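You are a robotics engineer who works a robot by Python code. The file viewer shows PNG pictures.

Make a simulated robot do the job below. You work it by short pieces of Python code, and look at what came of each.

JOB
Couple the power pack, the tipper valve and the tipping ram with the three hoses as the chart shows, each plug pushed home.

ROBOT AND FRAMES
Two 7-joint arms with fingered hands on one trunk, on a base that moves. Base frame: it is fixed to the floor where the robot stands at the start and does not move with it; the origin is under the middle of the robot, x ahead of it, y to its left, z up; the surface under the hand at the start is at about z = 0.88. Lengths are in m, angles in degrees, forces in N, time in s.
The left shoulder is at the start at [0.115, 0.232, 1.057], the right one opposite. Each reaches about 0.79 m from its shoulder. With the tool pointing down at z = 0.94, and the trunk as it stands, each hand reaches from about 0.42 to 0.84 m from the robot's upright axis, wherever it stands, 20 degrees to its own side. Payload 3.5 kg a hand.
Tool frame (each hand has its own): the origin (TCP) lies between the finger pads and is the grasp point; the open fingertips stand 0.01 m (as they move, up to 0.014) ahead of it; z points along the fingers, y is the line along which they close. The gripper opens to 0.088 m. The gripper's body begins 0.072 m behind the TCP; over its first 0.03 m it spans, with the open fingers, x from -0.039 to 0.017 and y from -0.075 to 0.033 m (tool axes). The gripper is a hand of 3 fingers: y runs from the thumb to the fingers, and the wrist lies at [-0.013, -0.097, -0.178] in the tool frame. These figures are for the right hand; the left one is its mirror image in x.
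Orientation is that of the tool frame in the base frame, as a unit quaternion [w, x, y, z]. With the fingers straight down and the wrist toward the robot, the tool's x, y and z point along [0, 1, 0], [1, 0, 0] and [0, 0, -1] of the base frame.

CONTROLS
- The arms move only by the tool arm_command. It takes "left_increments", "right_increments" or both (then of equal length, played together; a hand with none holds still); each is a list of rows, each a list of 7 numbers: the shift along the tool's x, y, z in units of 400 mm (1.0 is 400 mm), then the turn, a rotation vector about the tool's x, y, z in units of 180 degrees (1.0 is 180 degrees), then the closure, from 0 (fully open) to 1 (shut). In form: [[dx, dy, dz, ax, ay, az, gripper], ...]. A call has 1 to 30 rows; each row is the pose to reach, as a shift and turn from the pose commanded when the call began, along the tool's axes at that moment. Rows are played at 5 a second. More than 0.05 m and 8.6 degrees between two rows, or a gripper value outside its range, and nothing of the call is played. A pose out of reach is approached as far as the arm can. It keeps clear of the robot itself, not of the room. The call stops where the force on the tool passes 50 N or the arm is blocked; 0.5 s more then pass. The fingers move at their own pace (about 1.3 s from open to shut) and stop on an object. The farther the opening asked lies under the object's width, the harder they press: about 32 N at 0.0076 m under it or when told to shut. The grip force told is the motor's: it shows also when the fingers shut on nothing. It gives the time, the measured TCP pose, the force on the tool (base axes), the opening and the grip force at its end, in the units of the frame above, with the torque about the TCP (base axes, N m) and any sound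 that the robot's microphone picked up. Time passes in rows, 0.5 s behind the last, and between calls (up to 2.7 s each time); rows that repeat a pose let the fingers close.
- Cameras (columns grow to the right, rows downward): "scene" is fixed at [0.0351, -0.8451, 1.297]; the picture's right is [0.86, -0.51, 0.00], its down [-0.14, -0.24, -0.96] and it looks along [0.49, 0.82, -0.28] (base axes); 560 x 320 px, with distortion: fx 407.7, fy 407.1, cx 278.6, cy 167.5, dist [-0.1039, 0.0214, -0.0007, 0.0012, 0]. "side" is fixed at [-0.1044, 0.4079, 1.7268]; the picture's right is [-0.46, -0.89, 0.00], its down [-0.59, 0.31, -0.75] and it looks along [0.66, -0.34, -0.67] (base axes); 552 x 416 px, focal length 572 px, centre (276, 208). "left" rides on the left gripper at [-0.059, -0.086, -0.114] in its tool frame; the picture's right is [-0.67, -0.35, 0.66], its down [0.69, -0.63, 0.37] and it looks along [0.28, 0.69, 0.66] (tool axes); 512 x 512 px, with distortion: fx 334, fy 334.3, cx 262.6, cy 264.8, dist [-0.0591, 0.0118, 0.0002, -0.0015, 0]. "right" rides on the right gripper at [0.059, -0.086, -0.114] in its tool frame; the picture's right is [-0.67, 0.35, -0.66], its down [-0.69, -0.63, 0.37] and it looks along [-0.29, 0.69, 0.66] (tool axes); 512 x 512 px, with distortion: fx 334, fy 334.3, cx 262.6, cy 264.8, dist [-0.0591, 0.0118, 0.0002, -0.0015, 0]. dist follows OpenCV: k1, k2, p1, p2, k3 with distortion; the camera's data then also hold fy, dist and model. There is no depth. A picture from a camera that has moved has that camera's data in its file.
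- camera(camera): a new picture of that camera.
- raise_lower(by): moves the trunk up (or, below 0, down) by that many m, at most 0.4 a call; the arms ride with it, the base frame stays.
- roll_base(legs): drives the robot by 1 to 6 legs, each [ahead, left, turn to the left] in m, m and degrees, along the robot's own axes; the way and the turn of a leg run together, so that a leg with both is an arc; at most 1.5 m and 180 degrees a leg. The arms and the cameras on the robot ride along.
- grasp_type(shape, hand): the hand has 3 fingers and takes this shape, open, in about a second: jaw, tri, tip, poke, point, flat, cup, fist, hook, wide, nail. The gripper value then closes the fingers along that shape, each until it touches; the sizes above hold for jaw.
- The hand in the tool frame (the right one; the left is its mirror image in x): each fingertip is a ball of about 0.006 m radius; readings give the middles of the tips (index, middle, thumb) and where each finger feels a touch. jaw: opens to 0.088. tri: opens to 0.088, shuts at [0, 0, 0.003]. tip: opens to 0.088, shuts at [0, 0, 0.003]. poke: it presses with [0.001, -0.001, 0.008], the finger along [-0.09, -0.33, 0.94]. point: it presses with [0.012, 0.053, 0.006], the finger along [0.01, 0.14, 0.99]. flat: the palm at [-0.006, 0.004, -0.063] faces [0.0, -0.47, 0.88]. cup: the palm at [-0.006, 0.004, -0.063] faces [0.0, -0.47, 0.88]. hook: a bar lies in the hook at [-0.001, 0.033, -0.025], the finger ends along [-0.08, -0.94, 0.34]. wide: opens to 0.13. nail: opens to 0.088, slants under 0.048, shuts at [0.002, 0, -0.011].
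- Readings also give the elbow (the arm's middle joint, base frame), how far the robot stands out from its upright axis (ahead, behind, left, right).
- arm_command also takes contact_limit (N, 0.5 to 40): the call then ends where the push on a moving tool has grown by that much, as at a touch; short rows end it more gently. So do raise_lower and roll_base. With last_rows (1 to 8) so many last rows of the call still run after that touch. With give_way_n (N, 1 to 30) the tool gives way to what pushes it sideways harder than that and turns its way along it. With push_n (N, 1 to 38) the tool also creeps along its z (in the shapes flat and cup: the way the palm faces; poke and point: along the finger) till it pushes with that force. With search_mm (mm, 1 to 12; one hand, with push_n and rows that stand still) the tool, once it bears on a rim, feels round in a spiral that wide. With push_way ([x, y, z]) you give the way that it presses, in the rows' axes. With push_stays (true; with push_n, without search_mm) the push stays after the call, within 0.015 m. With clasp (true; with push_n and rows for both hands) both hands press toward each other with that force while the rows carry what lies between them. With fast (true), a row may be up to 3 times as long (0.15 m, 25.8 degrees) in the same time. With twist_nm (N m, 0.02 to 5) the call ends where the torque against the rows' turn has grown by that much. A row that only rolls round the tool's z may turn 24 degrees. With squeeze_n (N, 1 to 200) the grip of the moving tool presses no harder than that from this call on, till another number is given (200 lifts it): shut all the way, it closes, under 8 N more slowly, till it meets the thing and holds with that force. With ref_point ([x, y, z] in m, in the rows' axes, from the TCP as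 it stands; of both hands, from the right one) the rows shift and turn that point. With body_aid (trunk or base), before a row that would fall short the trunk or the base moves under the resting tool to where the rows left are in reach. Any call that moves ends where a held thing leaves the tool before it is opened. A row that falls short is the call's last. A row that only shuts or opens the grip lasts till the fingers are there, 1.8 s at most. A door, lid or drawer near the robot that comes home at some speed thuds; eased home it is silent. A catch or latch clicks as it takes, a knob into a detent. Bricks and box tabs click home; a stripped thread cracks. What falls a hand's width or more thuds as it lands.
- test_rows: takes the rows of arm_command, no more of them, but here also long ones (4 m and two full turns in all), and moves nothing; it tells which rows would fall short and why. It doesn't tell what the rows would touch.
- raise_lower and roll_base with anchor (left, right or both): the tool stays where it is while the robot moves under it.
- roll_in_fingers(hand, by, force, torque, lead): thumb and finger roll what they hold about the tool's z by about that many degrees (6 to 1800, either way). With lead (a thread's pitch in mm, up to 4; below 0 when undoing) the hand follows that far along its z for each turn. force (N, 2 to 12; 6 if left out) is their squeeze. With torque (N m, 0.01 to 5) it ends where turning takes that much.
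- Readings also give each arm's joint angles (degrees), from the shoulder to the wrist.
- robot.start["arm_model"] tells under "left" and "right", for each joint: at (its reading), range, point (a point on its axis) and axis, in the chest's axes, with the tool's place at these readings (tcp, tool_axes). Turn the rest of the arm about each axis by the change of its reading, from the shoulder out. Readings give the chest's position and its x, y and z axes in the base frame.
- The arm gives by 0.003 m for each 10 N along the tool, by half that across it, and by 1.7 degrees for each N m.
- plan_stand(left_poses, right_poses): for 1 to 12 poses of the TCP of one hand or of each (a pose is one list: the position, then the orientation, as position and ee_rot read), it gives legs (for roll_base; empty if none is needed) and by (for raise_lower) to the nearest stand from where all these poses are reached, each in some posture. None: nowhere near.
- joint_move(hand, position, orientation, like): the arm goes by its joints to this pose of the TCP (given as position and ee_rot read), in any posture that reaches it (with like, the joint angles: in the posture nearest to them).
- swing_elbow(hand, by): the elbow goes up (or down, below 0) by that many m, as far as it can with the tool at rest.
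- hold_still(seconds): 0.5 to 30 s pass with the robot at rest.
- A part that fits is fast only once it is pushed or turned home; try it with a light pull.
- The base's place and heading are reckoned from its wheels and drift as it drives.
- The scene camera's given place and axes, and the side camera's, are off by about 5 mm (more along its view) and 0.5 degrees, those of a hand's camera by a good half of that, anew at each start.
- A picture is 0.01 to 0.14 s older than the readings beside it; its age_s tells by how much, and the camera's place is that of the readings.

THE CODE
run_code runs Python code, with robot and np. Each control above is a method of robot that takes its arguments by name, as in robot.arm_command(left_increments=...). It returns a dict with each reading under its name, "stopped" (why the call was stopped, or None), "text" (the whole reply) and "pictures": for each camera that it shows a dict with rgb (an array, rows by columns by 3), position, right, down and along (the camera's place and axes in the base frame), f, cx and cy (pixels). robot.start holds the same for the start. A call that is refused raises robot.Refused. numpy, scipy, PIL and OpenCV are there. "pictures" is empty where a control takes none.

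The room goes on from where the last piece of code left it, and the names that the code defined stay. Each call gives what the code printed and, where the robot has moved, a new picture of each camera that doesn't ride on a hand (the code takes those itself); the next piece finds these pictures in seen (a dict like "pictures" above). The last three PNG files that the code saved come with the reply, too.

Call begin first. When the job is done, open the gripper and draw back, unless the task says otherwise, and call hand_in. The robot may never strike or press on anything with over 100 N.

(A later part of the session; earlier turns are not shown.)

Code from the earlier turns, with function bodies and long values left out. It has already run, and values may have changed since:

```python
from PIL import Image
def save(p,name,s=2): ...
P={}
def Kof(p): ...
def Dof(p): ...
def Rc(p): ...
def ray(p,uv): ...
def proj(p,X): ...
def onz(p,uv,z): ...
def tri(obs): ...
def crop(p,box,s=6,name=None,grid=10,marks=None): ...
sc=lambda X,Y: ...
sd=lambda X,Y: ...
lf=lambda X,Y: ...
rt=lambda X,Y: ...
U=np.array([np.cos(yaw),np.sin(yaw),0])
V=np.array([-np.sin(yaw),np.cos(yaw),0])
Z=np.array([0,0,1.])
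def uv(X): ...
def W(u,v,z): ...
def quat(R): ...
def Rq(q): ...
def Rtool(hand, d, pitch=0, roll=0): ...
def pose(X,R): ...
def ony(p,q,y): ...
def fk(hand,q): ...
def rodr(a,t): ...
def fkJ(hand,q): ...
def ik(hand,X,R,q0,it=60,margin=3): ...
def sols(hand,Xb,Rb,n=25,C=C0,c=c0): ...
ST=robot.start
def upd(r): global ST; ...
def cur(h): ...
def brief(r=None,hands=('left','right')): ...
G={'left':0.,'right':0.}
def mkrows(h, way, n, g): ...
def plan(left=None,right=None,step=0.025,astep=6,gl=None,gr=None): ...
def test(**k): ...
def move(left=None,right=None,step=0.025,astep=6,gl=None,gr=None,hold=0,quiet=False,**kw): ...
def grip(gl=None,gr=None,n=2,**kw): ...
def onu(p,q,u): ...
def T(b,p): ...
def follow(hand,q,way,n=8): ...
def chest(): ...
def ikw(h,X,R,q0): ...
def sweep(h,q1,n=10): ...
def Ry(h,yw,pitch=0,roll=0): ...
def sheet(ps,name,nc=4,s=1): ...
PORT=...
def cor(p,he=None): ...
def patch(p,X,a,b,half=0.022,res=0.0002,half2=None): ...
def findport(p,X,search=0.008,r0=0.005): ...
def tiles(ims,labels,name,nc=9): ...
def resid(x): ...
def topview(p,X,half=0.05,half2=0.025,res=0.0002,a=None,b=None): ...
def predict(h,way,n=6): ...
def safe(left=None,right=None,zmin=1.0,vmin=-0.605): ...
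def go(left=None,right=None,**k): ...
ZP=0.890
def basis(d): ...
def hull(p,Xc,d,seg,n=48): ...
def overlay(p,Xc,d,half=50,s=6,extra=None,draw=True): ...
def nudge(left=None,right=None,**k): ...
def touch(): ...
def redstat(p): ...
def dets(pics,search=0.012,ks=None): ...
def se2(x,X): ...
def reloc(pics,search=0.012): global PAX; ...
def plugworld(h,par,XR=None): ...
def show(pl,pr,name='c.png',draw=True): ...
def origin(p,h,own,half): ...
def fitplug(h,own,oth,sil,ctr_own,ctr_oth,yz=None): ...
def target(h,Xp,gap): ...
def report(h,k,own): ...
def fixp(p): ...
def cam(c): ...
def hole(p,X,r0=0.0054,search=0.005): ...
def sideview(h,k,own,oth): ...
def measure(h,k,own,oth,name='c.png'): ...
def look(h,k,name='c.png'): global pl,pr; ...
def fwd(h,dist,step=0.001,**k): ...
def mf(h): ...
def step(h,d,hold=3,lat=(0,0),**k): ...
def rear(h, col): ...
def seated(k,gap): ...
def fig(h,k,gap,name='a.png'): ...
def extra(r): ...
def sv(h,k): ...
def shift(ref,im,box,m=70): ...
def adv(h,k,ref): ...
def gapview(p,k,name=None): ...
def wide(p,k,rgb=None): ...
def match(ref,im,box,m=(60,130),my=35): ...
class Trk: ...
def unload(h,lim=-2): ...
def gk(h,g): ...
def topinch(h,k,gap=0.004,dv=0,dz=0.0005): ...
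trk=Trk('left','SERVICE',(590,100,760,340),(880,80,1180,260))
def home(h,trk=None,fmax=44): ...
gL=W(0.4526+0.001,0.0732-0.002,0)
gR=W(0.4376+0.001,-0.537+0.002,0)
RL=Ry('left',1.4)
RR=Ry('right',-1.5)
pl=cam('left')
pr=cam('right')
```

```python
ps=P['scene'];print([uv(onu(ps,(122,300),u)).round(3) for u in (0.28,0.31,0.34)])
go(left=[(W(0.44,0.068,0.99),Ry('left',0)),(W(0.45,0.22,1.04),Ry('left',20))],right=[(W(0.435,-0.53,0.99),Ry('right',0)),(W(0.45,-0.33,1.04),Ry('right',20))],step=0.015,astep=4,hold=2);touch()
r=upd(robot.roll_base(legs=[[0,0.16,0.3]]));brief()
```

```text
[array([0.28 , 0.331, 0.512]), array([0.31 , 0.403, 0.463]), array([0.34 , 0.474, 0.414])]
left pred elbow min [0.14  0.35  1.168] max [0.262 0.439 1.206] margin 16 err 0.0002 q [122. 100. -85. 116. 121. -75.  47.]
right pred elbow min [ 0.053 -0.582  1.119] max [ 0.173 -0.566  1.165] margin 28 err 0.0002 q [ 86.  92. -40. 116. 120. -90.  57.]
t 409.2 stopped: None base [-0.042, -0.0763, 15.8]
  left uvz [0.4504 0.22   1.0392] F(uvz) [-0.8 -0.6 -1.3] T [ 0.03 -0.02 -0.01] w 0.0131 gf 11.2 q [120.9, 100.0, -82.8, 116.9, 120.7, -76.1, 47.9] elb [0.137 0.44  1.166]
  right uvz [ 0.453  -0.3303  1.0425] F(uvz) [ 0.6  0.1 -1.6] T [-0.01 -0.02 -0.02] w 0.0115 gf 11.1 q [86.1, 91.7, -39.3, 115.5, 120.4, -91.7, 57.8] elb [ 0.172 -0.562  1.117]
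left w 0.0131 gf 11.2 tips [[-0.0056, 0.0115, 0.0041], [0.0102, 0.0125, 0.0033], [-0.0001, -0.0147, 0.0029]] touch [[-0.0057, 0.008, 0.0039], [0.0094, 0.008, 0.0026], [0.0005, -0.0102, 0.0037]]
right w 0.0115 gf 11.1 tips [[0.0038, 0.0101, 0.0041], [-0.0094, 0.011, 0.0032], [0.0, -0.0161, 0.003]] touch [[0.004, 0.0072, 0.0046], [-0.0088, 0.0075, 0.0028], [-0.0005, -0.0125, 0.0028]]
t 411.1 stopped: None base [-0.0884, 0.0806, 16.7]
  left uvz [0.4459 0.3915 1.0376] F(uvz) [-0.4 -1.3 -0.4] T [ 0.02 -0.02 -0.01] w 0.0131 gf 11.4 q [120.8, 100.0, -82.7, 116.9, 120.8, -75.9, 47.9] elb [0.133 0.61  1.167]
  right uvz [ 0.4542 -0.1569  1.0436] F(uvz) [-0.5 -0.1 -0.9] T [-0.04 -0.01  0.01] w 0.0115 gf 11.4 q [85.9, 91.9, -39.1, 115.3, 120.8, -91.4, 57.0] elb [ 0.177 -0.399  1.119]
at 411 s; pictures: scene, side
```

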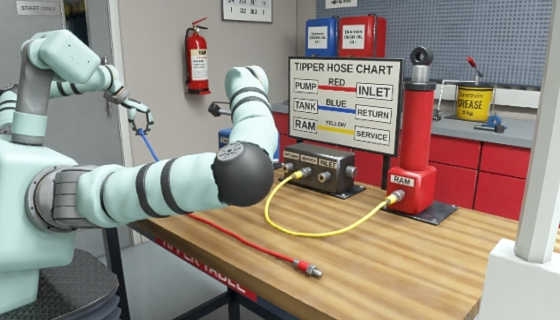

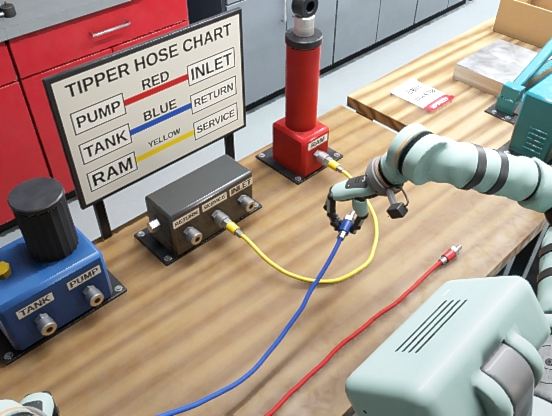

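```python
b=ST['robot x, y, heading'];du=0.045-np.array([b[0],b[1],0])@U;print(du)
r=upd(robot.roll_base(legs=[[float(du),0,0]]));brief()
wl=[(W(0.575,0.34,1.07),Ry('left',40)),(W(0.59,0.295,1.08),Ry('left',48)),(W(0.61,0.295,1.06),Ry('left',50))]
wr=[(W(0.575,-0.08,1.07),Ry('right',40)),(W(0.59,-0.015,1.08),Ry('right',52)),(W(0.61,-0.015,1.06),Ry('right',55))]
go(left=wl,right=wr,step=0.012,astep=4,hold=2);touch()
wl=[(W(0.62,0.295,1.0),Ry('left',67)),(W(0.625,0.295,0.945),Ry('left',90))]
wr=[(W(0.62,-0.015,1.0),Ry('right',70)),(W(0.625,-0.015,0.945),Ry('right',90))]
safe(wl+[(W(0.67,0.295,0.943),Ry('left',90))],wr+[(W(0.67,-0.015,0.943),Ry('right',90))])
```

```text
0.10722505107159103
t 413.1 stopped: None base [0.0156, 0.1087, 17.0]
  left uvz [0.5505 0.3907 1.0392] F(uvz) [-0.1 -0.2 -0.3] T [-0.03  0.01  0.  ] w 0.0131 gf 10.7 q [120.9, 100.1, -82.7, 117.0, 120.9, -76.0, 47.9] elb [0.235 0.61  1.167]
  right uvz [ 0.5608 -0.1563  1.0425] F(uvz) [ 0.1 -0.1 -0.7] T [-0.04 -0.03 -0.05] w 0.0115 gf 11.4 q [85.9, 92.0, -39.0, 115.4, 120.8, -91.4, 57.1] elb [ 0.281 -0.396  1.119]
left pred elbow min [0.247 0.551 1.168] max [0.338 0.605 1.182] margin 26 err 0.0001 q [118.  78. -78.  94. 137. -76.  15.]
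right pred elbow min [ 0.299 -0.389  1.093] max [ 0.409 -0.295  1.115] margin 30 err 0.0003 q [  97.   60.  -41.   93.  126. -100.   33.]
t 417.4 stopped: None base [0.0154, 0.1086, 17.0]
  left uvz [0.6119 0.2965 1.0584] F(uvz) [ 0.1 -0.  -1.2] T [0.01 0.01 0.04] w 0.0135 gf 11.0 q [116.9, 78.0, -76.7, 95.3, 136.2, -76.5, 15.6] elb [0.332 0.554 1.171]
  right uvz [ 0.6106 -0.0149  1.0594] F(uvz) [-0.6 -0.1 -0.6] T [-0.04  0.   -0.02] w 0.0115 gf 11.3 q [96.6, 61.5, -41.7, 94.6, 126.1, -98.7, 33.5] elb [ 0.407 -0.298  1.097]
left w 0.0135 gf 11.0 tips [[-0.0046, 0.01, 0.0031], [0.0093, 0.0122, 0.0026], [-0.0001, -0.0147, 0.0029]] touch [[-0.0051, 0.0084, 0.003], [0.009, 0.0079, 0.0032], [-0.0004, -0.0108, 0.0028]]
right w 0.0115 gf 11.3 tips [[0.0038, 0.0101, 0.0041], [-0.0094, 0.011, 0.0032], [-0.0011, -0.0167, 0.0025]] touch [[0.0047, 0.0064, 0.0043], [-0.0097, 0.0078, 0.0029], [-0.0002, -0.0113, 0.003]]
left pred elbow min [0.343 0.491 1.092] max [0.414 0.552 1.165] margin 8 err 0.0003 q [100.  57. -71.  62. 156. -95. -37.]
right pred elbow min [ 0.411 -0.297  1.015] max [ 0.442 -0.236  1.087] margin 29 err 0.0003 q [  88.   44.  -38.   65.  134. -109.  -16.]
at 417 s; pictures: scene, side
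```

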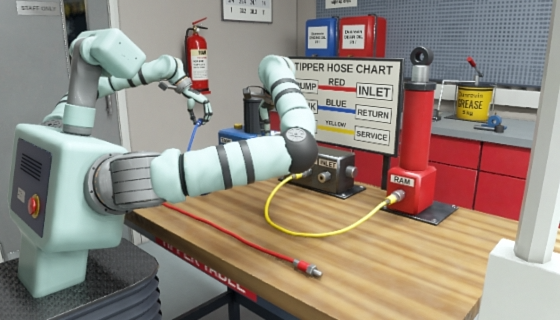

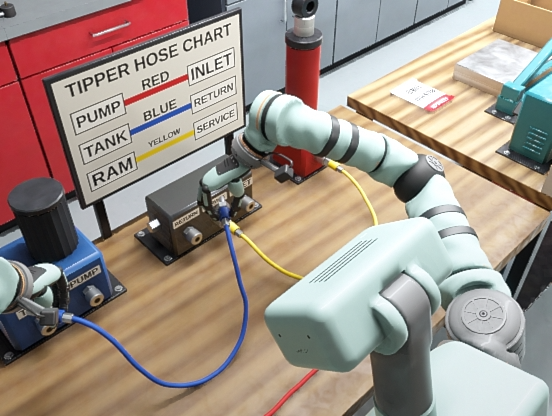

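```python
upd(robot.swing_elbow(hand='right',by=0.045));upd(robot.swing_elbow(hand='left',by=-0.025))
go(left=wl,right=wr,step=0.01,astep=4,hold=3);touch()
pl=cam('left');pr=cam('right');sheet([pl,pr],'a.png',2,1.5)
reloc([pl,pr],0.010)
PAR={'left':np.array([3,-1.5,1.5,-1,-1.]),'right':np.array([2,-1.5,2.5,-1,-1.])}
show(pl,pr,'b.png',False);show(pl,pr,'c.png')
```

```text
left pred elbow min [0.352 0.529 1.072] max [0.391 0.553 1.138] margin 14 err 0.0002 q [ 93.  65. -59.  79. 150. -94. -27.]
right pred elbow min [ 0.396 -0.308  1.051] max [ 0.422 -0.287  1.125] margin 23 err 0.0003 q [ 91.  57. -52.  82. 141. -93. -16.]
t 422.6 stopped: None base [0.0154, 0.1086, 17.0]
  left uvz [0.6233 0.2938 0.9451] F(uvz) [ 0.   0.1 -0.7] T [-0.01 -0.01  0.  ] w 0.0134 gf 11.0 q [91.9, 64.6, -57.7, 80.6, 149.3, -94.2, -26.2] elb [0.387 0.533 1.072]
  right uvz [ 0.6239 -0.016   0.9451] F(uvz) [-0.6 -0.3 -0.4] T [0.   0.   0.02] w 0.0116 gf 10.9 q [90.8, 57.5, -52.6, 82.6, 141.1, -93.1, -17.1] elb [ 0.416 -0.291  1.054]
left w 0.0134 gf 11.0 tips [[-0.0046, 0.01, 0.0031], [0.0093, 0.0122, 0.0026], [-0.0001, -0.0147, 0.0029]] touch [[-0.0049, 0.0088, 0.0034], [0.009, 0.0074, 0.0034], [-0.0004, -0.0107, 0.0029]]
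right w 0.0116 gf 10.9 tips [[0.0047, 0.0098, 0.0042], [-0.0094, 0.011, 0.0032], [0.0004, -0.0165, 0.0021]] touch [[0.0044, 0.0071, 0.0038], [-0.0101, 0.0069, 0.0036], [0.0004, -0.012, 0.0032]]
shift [0.0034 0.0035] deg -0.0484295907060059 [(282, 'TAN', 1.7), (283, 'RET', 1.9)]
{'TANK': array([0.6975, 0.2986, 0.9405]), 'PUMP': array([0.6969, 0.2086, 0.941 ]), 'RETURN': array([ 0.6947, -0.0116,  0.9424]), 'SERVICE': array([ 0.6949, -0.0814,  0.942 ]), 'INLET': array([ 0.6948, -0.1516,  0.9419]), 'RAM': array([ 0.6933, -0.3814,  0.9418])}
at 423 s; pictures: scene, side, a.png, b.png, c.png
```

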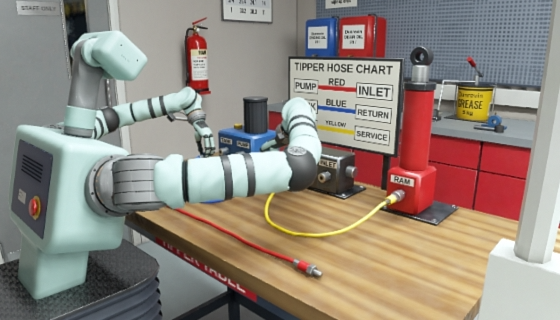

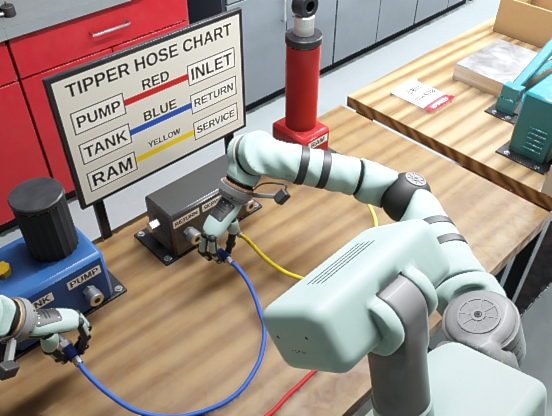

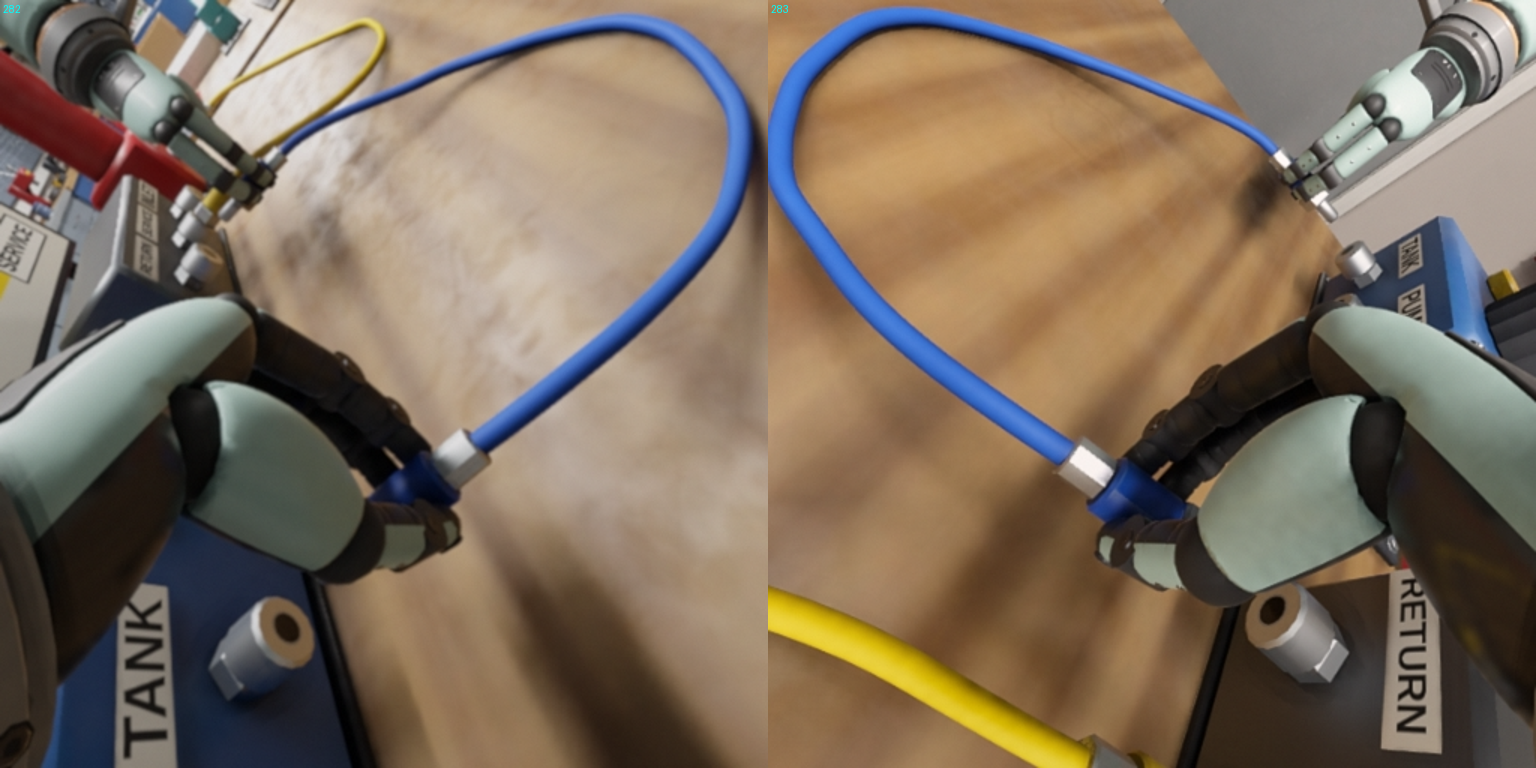

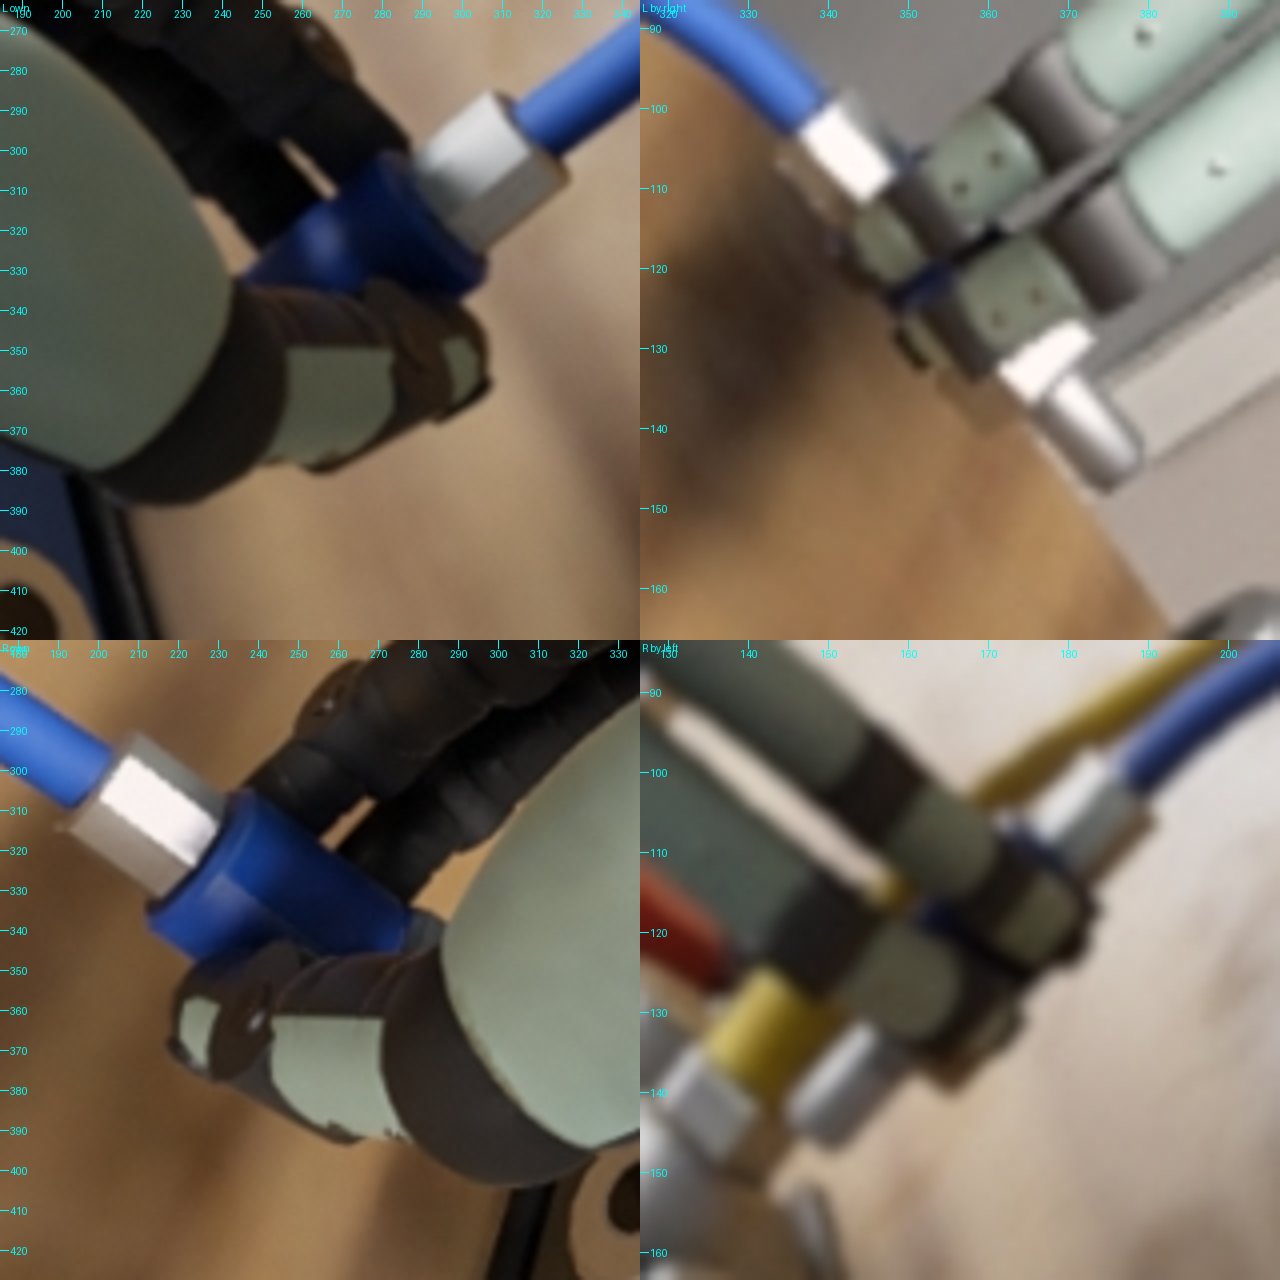

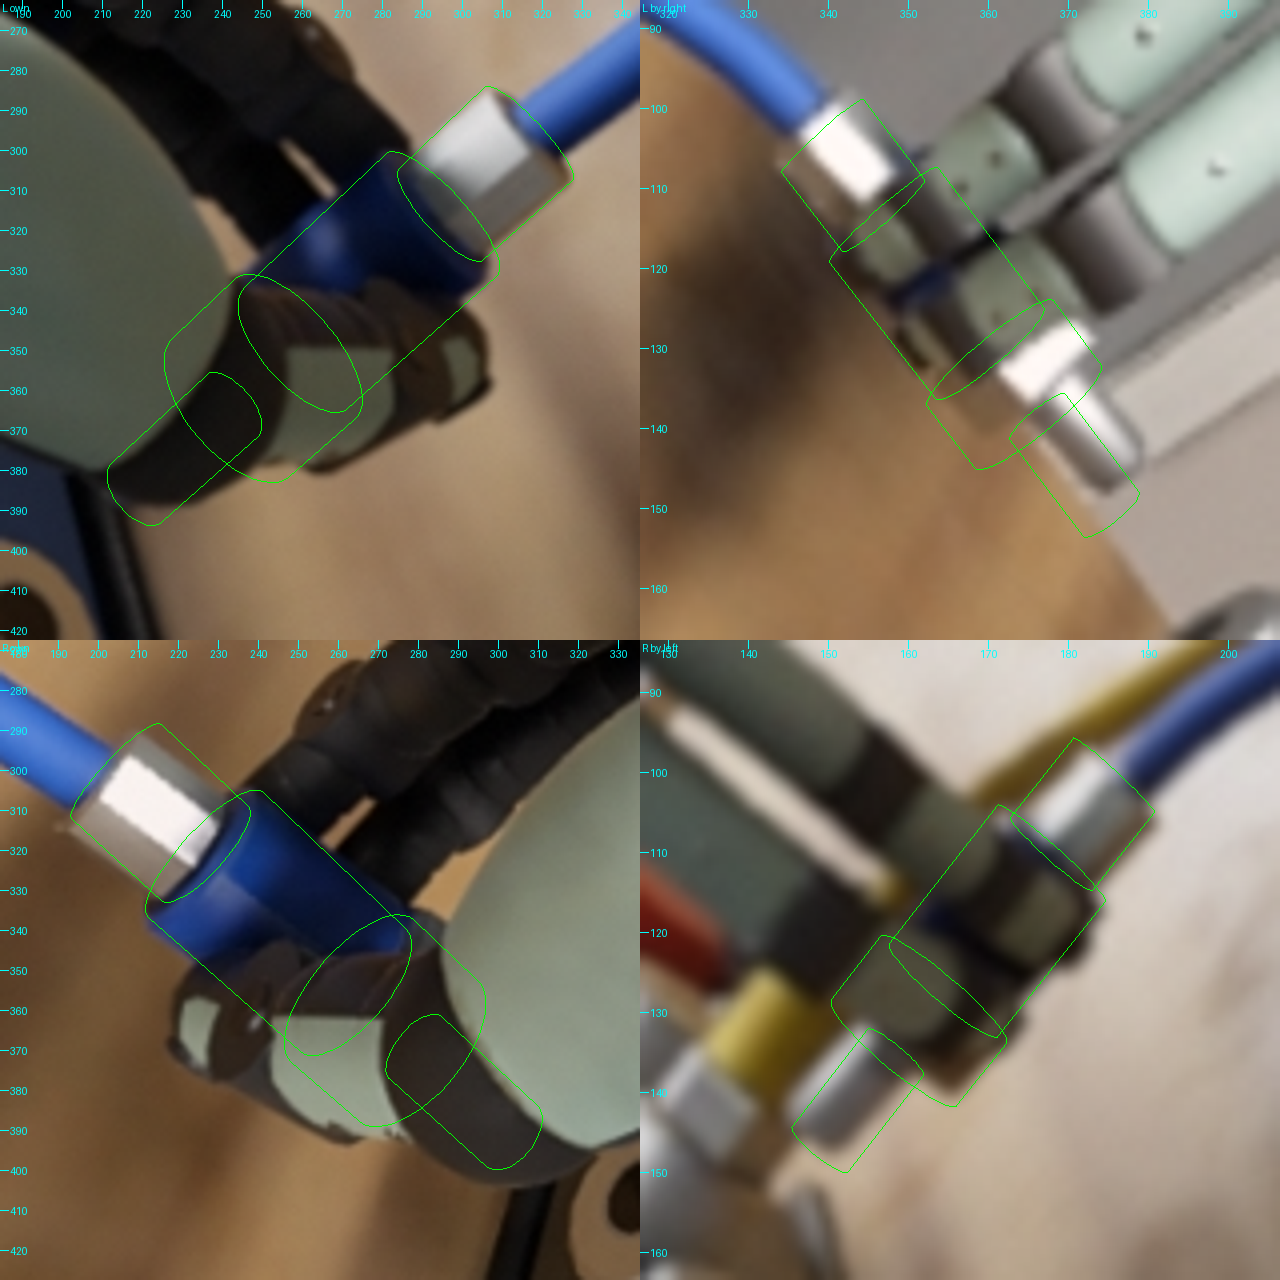

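```python
a=fitplug('left',pl,pr,[(375,160),(248,268),(395,152),(484,280),(486,262)],[(-0.0258,(535,130))],[(-0.0258,(812,124)),(0.041,(1125,472)),(0.024,(1058,392))])
b=fitplug('right',pr,pl,[(268,803),(330,857),(400,912),(245,792),(150,922),(185,952),(148,910)],[(-0.0258,(95,780))],[(-0.0258,(1125,787)),(0.041,(810,1130)),(0.024,(888,1045))])
PAR['left'],PAR['right']=a,b;show(pl,pr)
go(left=target('left',PORT['TANK']+0.001*Z,0.012),right=target('right',PORT['RETURN'],0.012),step=0.004,hold=3)
pl=cam('left');pr=cam('right')
eL=measure('left','TANK',pl,pr,'a.png');eR=measure('right','RETURN',pr,pl,'b.png')
```

```text
left par [ 3.21 -1.12  0.23 -0.8  -5.75 -0.58 -2.07 -0.52] sd [0.32 0.45 0.62 0.66 0.45 0.44 0.67 0.26] res [-0.2 -0.   0.1 -0.4  1.  -1.2  1.3  0.5  0.7  1.6  1.  -1.9 -1.1  0.2
 -2.4 -0.5 -1.7 -0.7]
right par [ 1.77 -1.54  2.04  0.69 -5.82  0.52  0.4  -0.28] sd [0.32 0.44 0.62 0.65 0.45 0.44 0.68 0.22] res [-1.1  0.6 -0.4  0.5  0.9 -0.7  0.4  2.3 -0.   0.8 -0.6 -0.6  0.5 -0.3
  0.   1.2 -1.2  0.4  0.3 -0.4]
left pred elbow min [0.394 0.502 1.069] max [0.411 0.526 1.07 ] margin 8 err 0.0003 q [  95.   58.  -61.   66.  156. -104.  -26.]
right pred elbow min [ 0.423 -0.284  1.053] max [ 0.434 -0.262  1.057] margin 18 err 0.0001 q [ 94.  52. -55.  71. 146. -99. -16.]
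t 424.3 stopped: None base [0.0154, 0.1086, 17.0]
  left uvz [0.6401 0.2981 0.9438] F(uvz) [-0.2  0.2 -0.9] T [ 0.01  0.03 -0.01] w 0.0134 gf 11.1 q [94.9, 59.2, -60.2, 68.1, 155.9, -103.5, -25.8] elb [0.404 0.508 1.074]
  right uvz [ 0.6406 -0.01    0.9462] F(uvz) [ 0.9  0.7 -0.6] T [ 0.01 -0.04  0.01] w 0.0116 gf 11.4 q [94.2, 52.6, -55.1, 71.9, 146.5, -99.0, -15.3] elb [ 0.431 -0.263  1.059]
left TANK port-tip (u,v,z mm) [11.7 -3.9 -3.1] per mm of gap [ 0.99 -0.87 -1.23] dir [0.3 0.2]
right RETURN port-tip (u,v,z mm) [11.   1.1 -0.8] per mm of gap [ 1.    0.8  -1.21] dir [-0.1 -0.1]
at 424 s; pictures: scene, side, c.png, a.png, b.png
```

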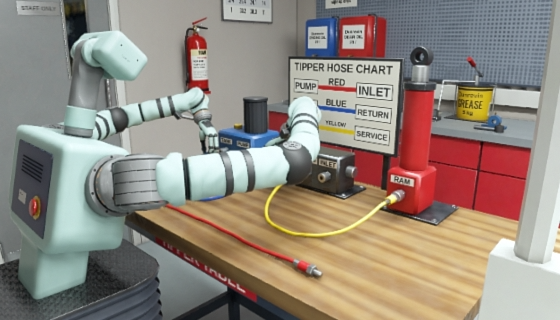

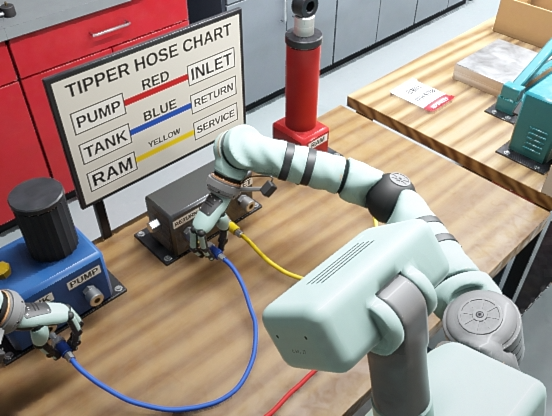

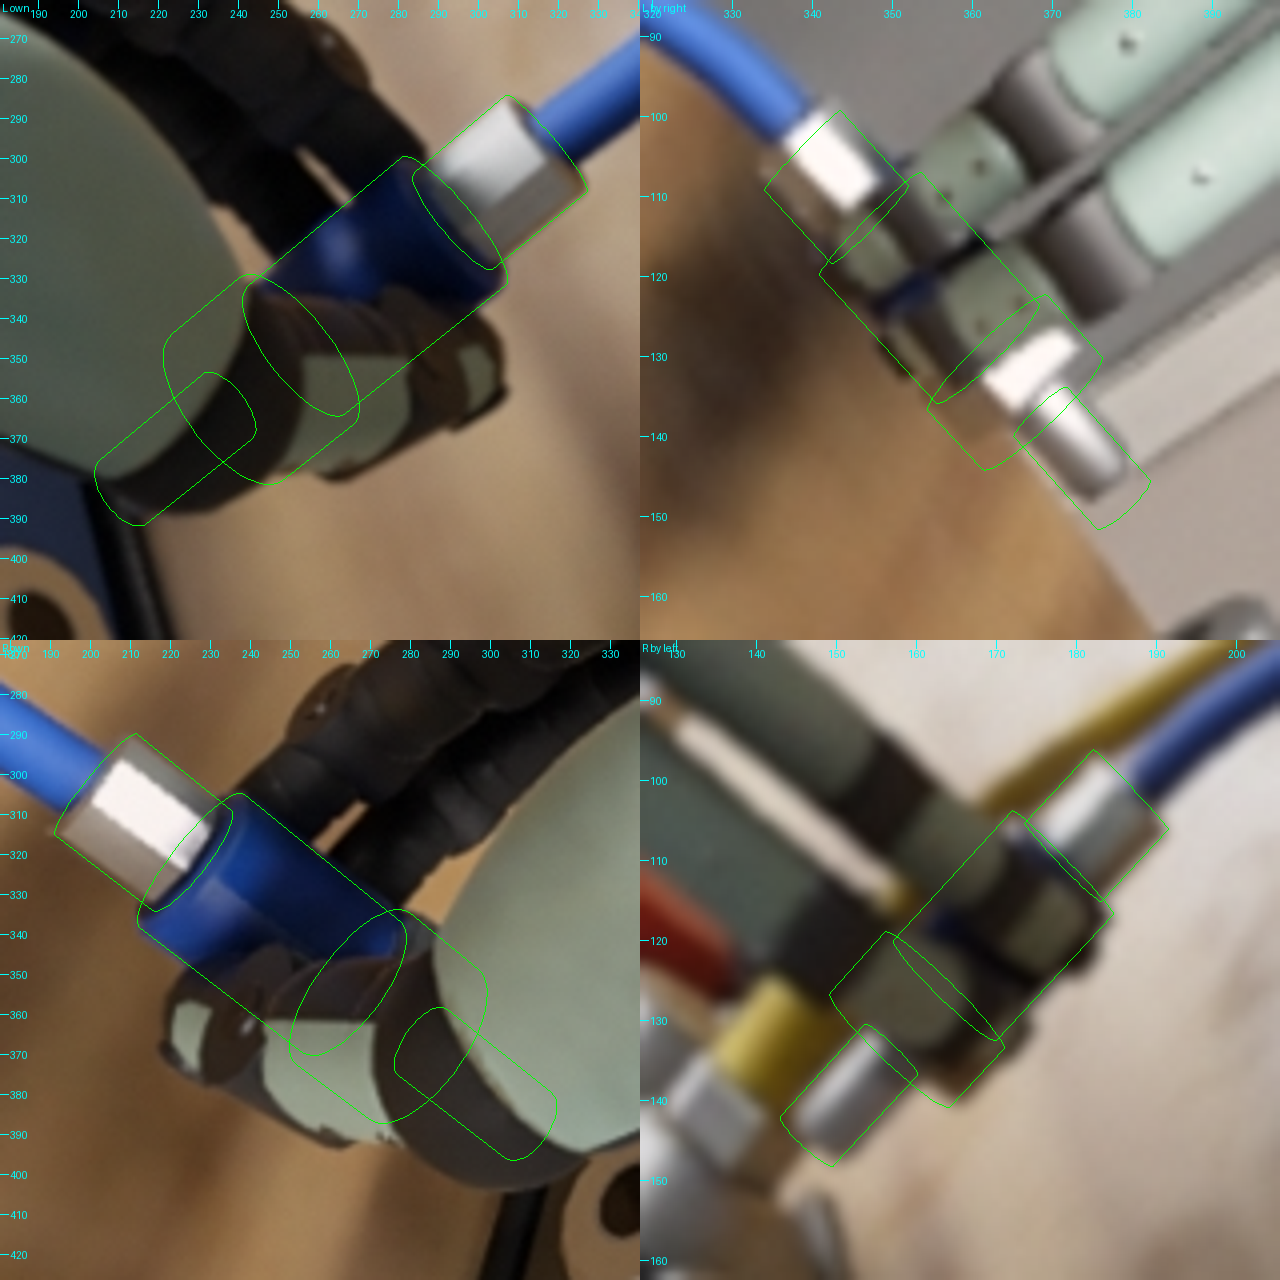

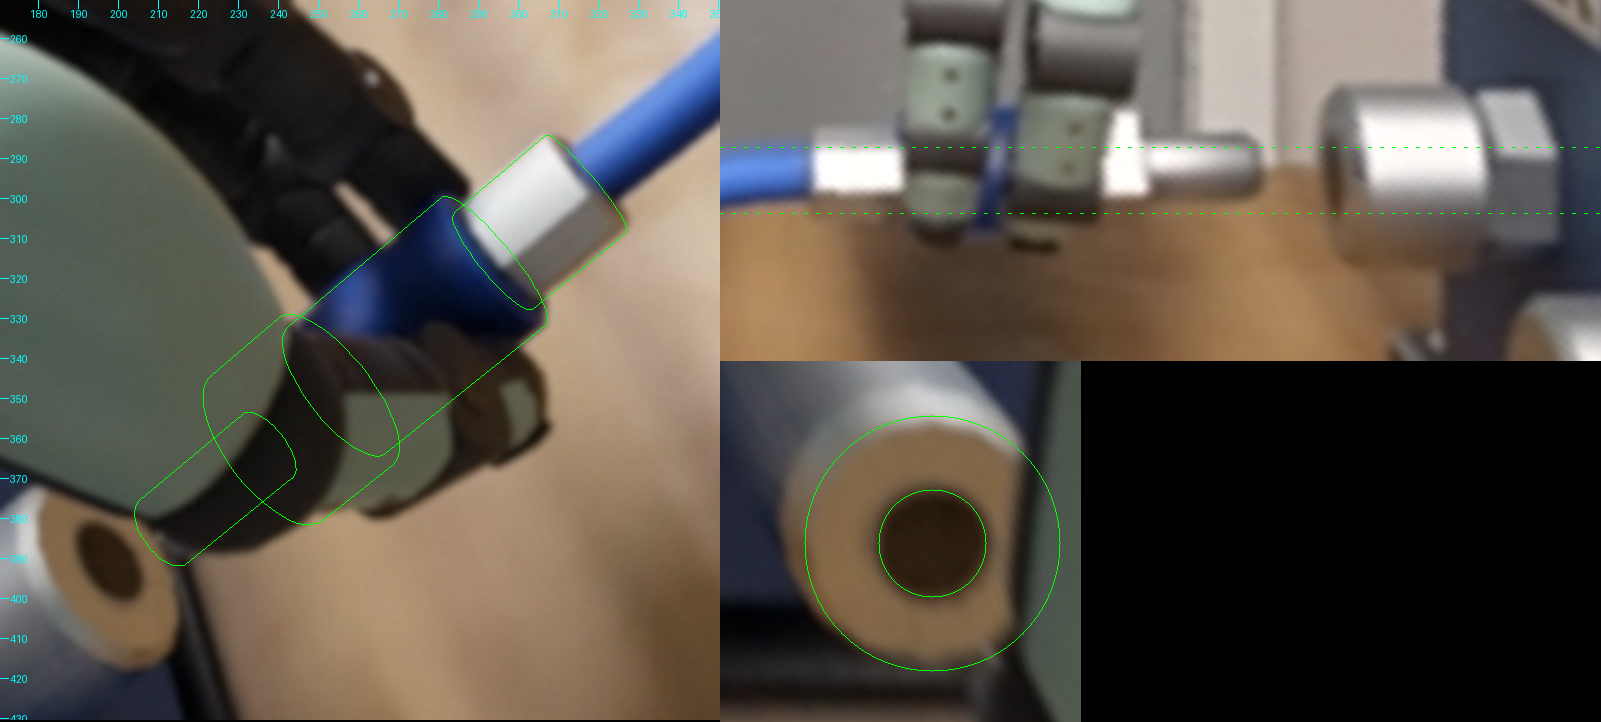

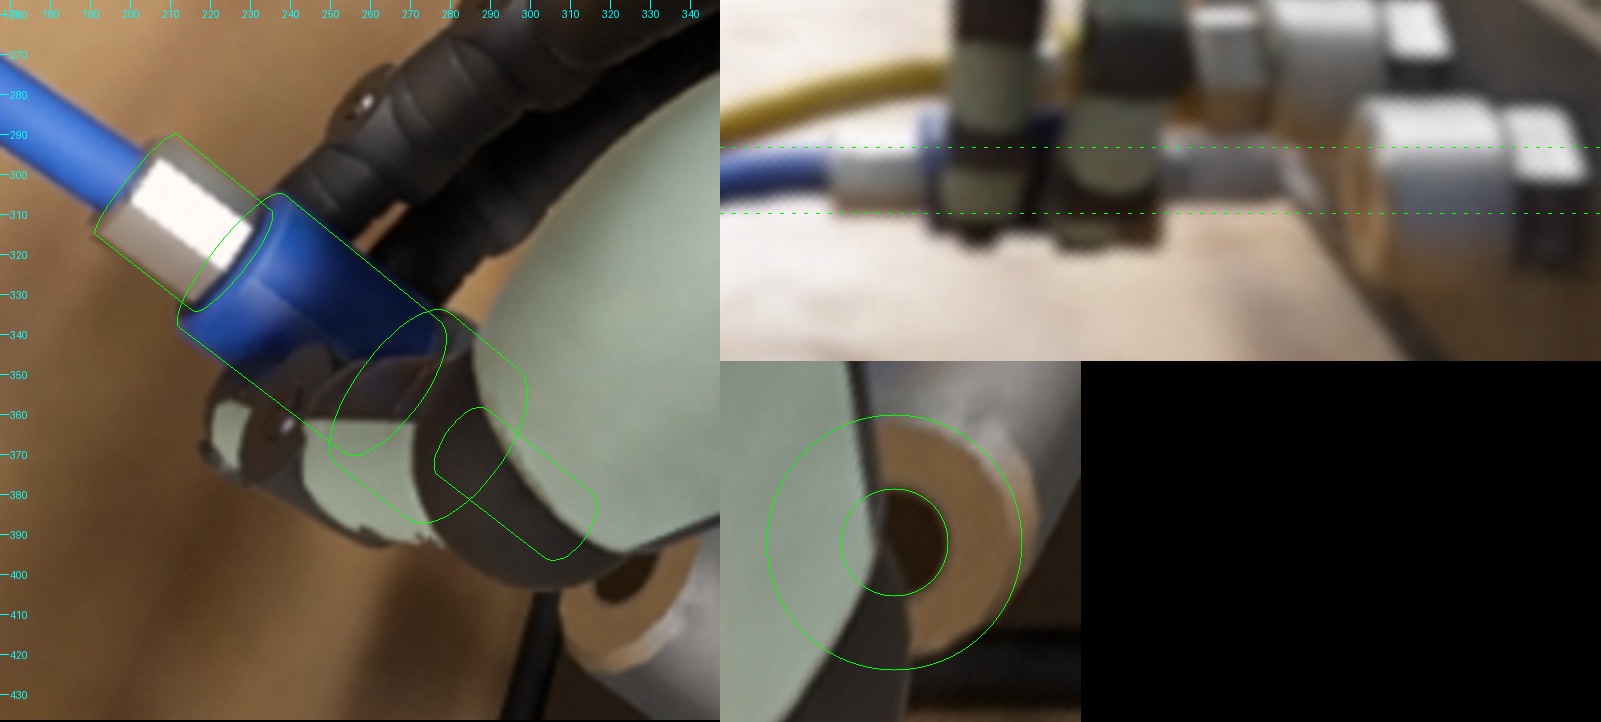

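```python
nudge(left=(0.003,-0.0028,-0.0015),right=(0.003,0.0021,-0.0024),step=0.002,hold=3)
pl=cam('left');pr=cam('right')
eL=measure('left','TANK',pl,pr,'a.png');eR=measure('right','RETURN',pr,pl,'b.png')
```

```text
t 425.6 stopped: None base [0.0154, 0.1086, 17.0]
  left uvz [0.6427 0.2958 0.941 ] F(uvz) [-0.3  0.6 -0.9] T [-0.05  0.01  0.01] w 0.0134 gf 10.6 q [95.4, 58.0, -60.6, 66.7, 155.9, -104.1, -25.5] elb [0.406 0.502 1.073]
  right uvz [ 0.6444 -0.0079  0.9427] F(uvz) [ 0.3 -0.3 -0.2] T [ 0.   -0.02 -0.02] w 0.0116 gf 10.7 q [94.2, 51.8, -55.2, 70.7, 146.1, -99.0, -15.8] elb [ 0.431 -0.258  1.059]
left TANK port-tip (u,v,z mm) [ 8.7 -0.6 -1.6] per mm of gap [ 0.99 -0.87 -1.27] dir [ 0.2 -0.1]
right RETURN port-tip (u,v,z mm) [ 7.3 -1.2  2.3] per mm of gap [ 1.    0.8  -1.23] dir [-0.2 -0.1]
at 426 s; pictures: scene, side, a.png, b.png
```

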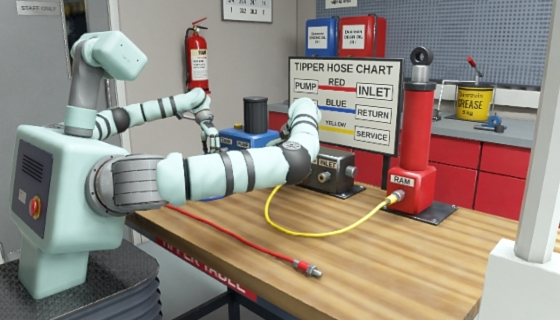

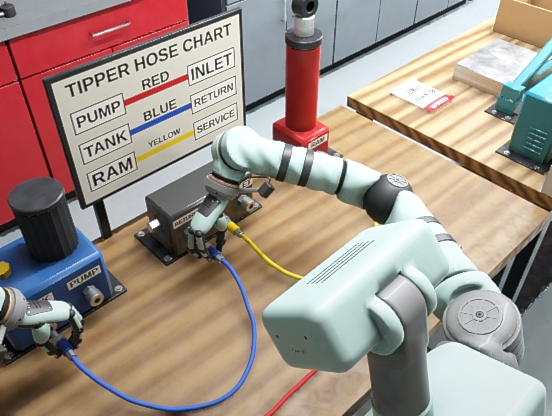

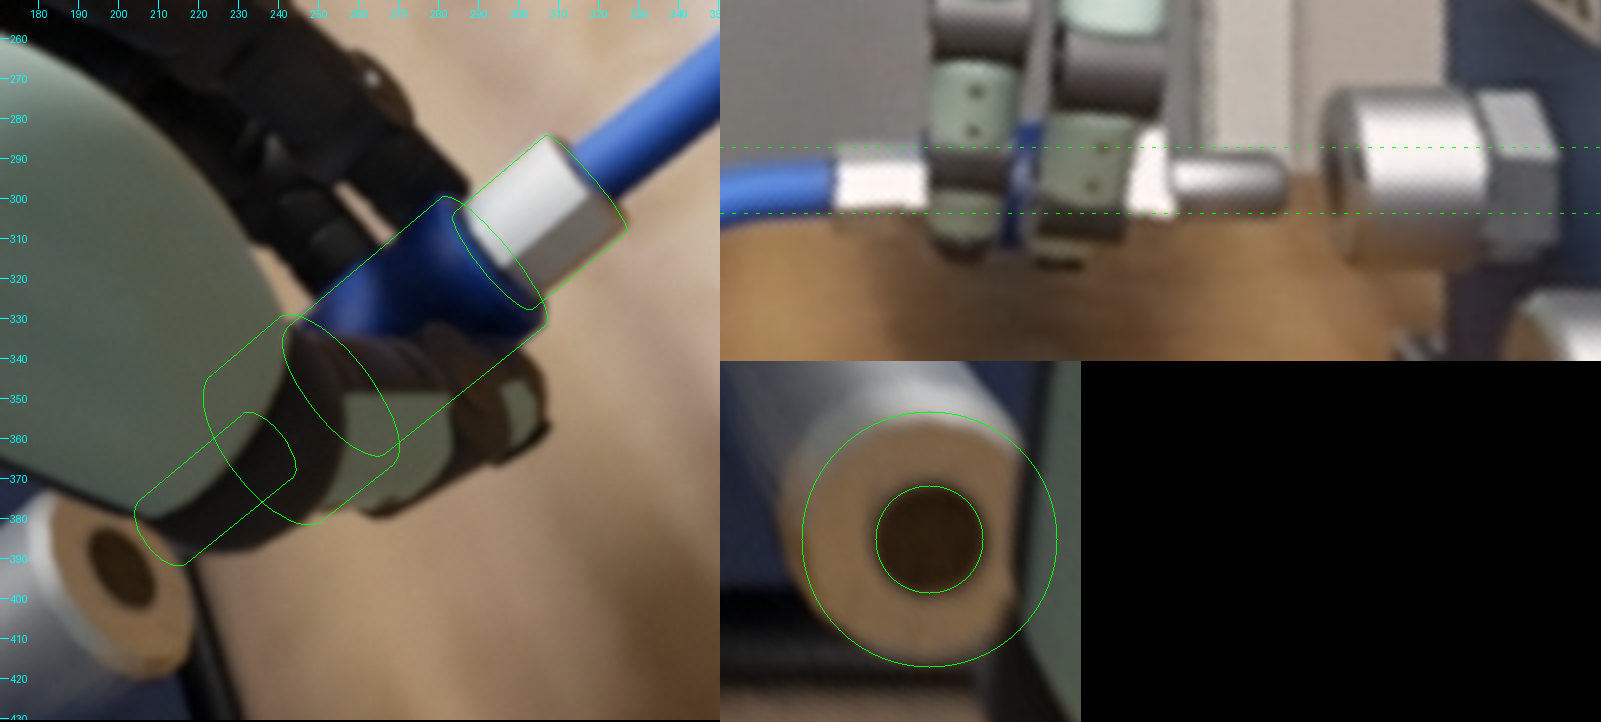

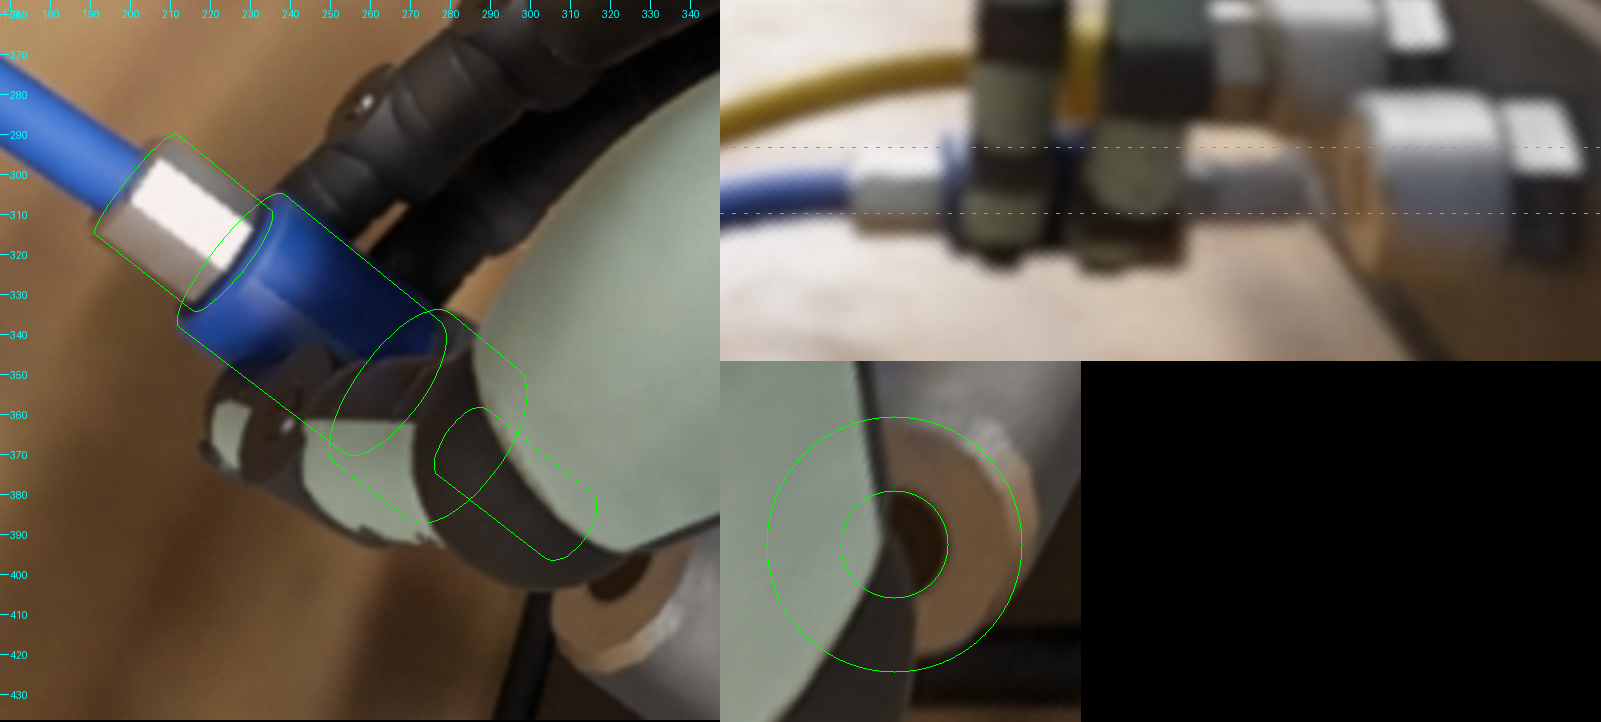

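```python
def start(h,gap,lat=(0,0)):
    step(h,(gap-1.5)*1e-3,lat=lat);dep=-1.5;lat=(0,0);F0=mf(h).copy()
    for i in range(14):
        F,s=step(h,0.001,hold=2,lat=lat);dep+=1;print(h,round(dep,1),F.round(1))
        lat=(np.clip((F[1]-F0[1])*0.0003,-0.0005,0.0005),np.clip((F[2]-F0[2])*0.0003,-0.0005,0.0005))
        if F[0]-F0[0]<-2.8: break
    return dep
def catch(h):
    grip(**gk(h,1),n=3,squeeze_n=200);lat=(0,0);peak=0;dropped=False
    for i in range(16):
        F,s=step(h,0.001,hold=2,lat=lat);print(h,i,F.round(1),uv(cur(h)[0]),extra(ST),rear(h,''))
        lat=(np.clip(F[1]*0.0003,-0.0006,0.0006),np.clip((F[2]+0.6)*0.0003,-0.0006,0.0006))
        peak=max(peak,-F[0]);dropped=dropped or (peak>8.5 and -F[0]<peak-1.5)
        if -F[0]>14 or (dropped and -F[0]>11.5) or extra(ST): break
dL=start('left',7.8,(0.0004,0.0004))
dR=start('right',8.7,(0,0.0004))
pl=cam('left');pr=cam('right')
tiles([sideview('left','TANK',pl,pr),sideview('right','RETURN',pr,pl)],['L','R'],'a.png',1)
```

```text
left -0.5 [-0.2  0.  -0.8]
left 0.5 [-0.2  0.3 -1. ]
left 1.5 [-0.1 -0.2 -0.9]
left 2.5 [-0.5  0.3 -0.9]
left 3.5 [-0.2  0.7 -0.1]
left 4.5 [-1.1  1.1 -0.2]
left 5.5 [-3.3 -0.2 -0.8]
right -0.5 [-0.6 -0.1 -1.1]
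right 0.5 [ 0.  -0.1 -0.5]
right 1.5 [-0.7 -0.5 -0.6]
right 2.5 [-0.5 -0.2 -1. ]
right 3.5 [ 0.1 -0.3 -0.9]
right 4.5 [-0.9 -0.2 -0.7]
right 5.5 [-3.8 -0.4 -0.9]
at 439 s; pictures: scene, side, a.png
```

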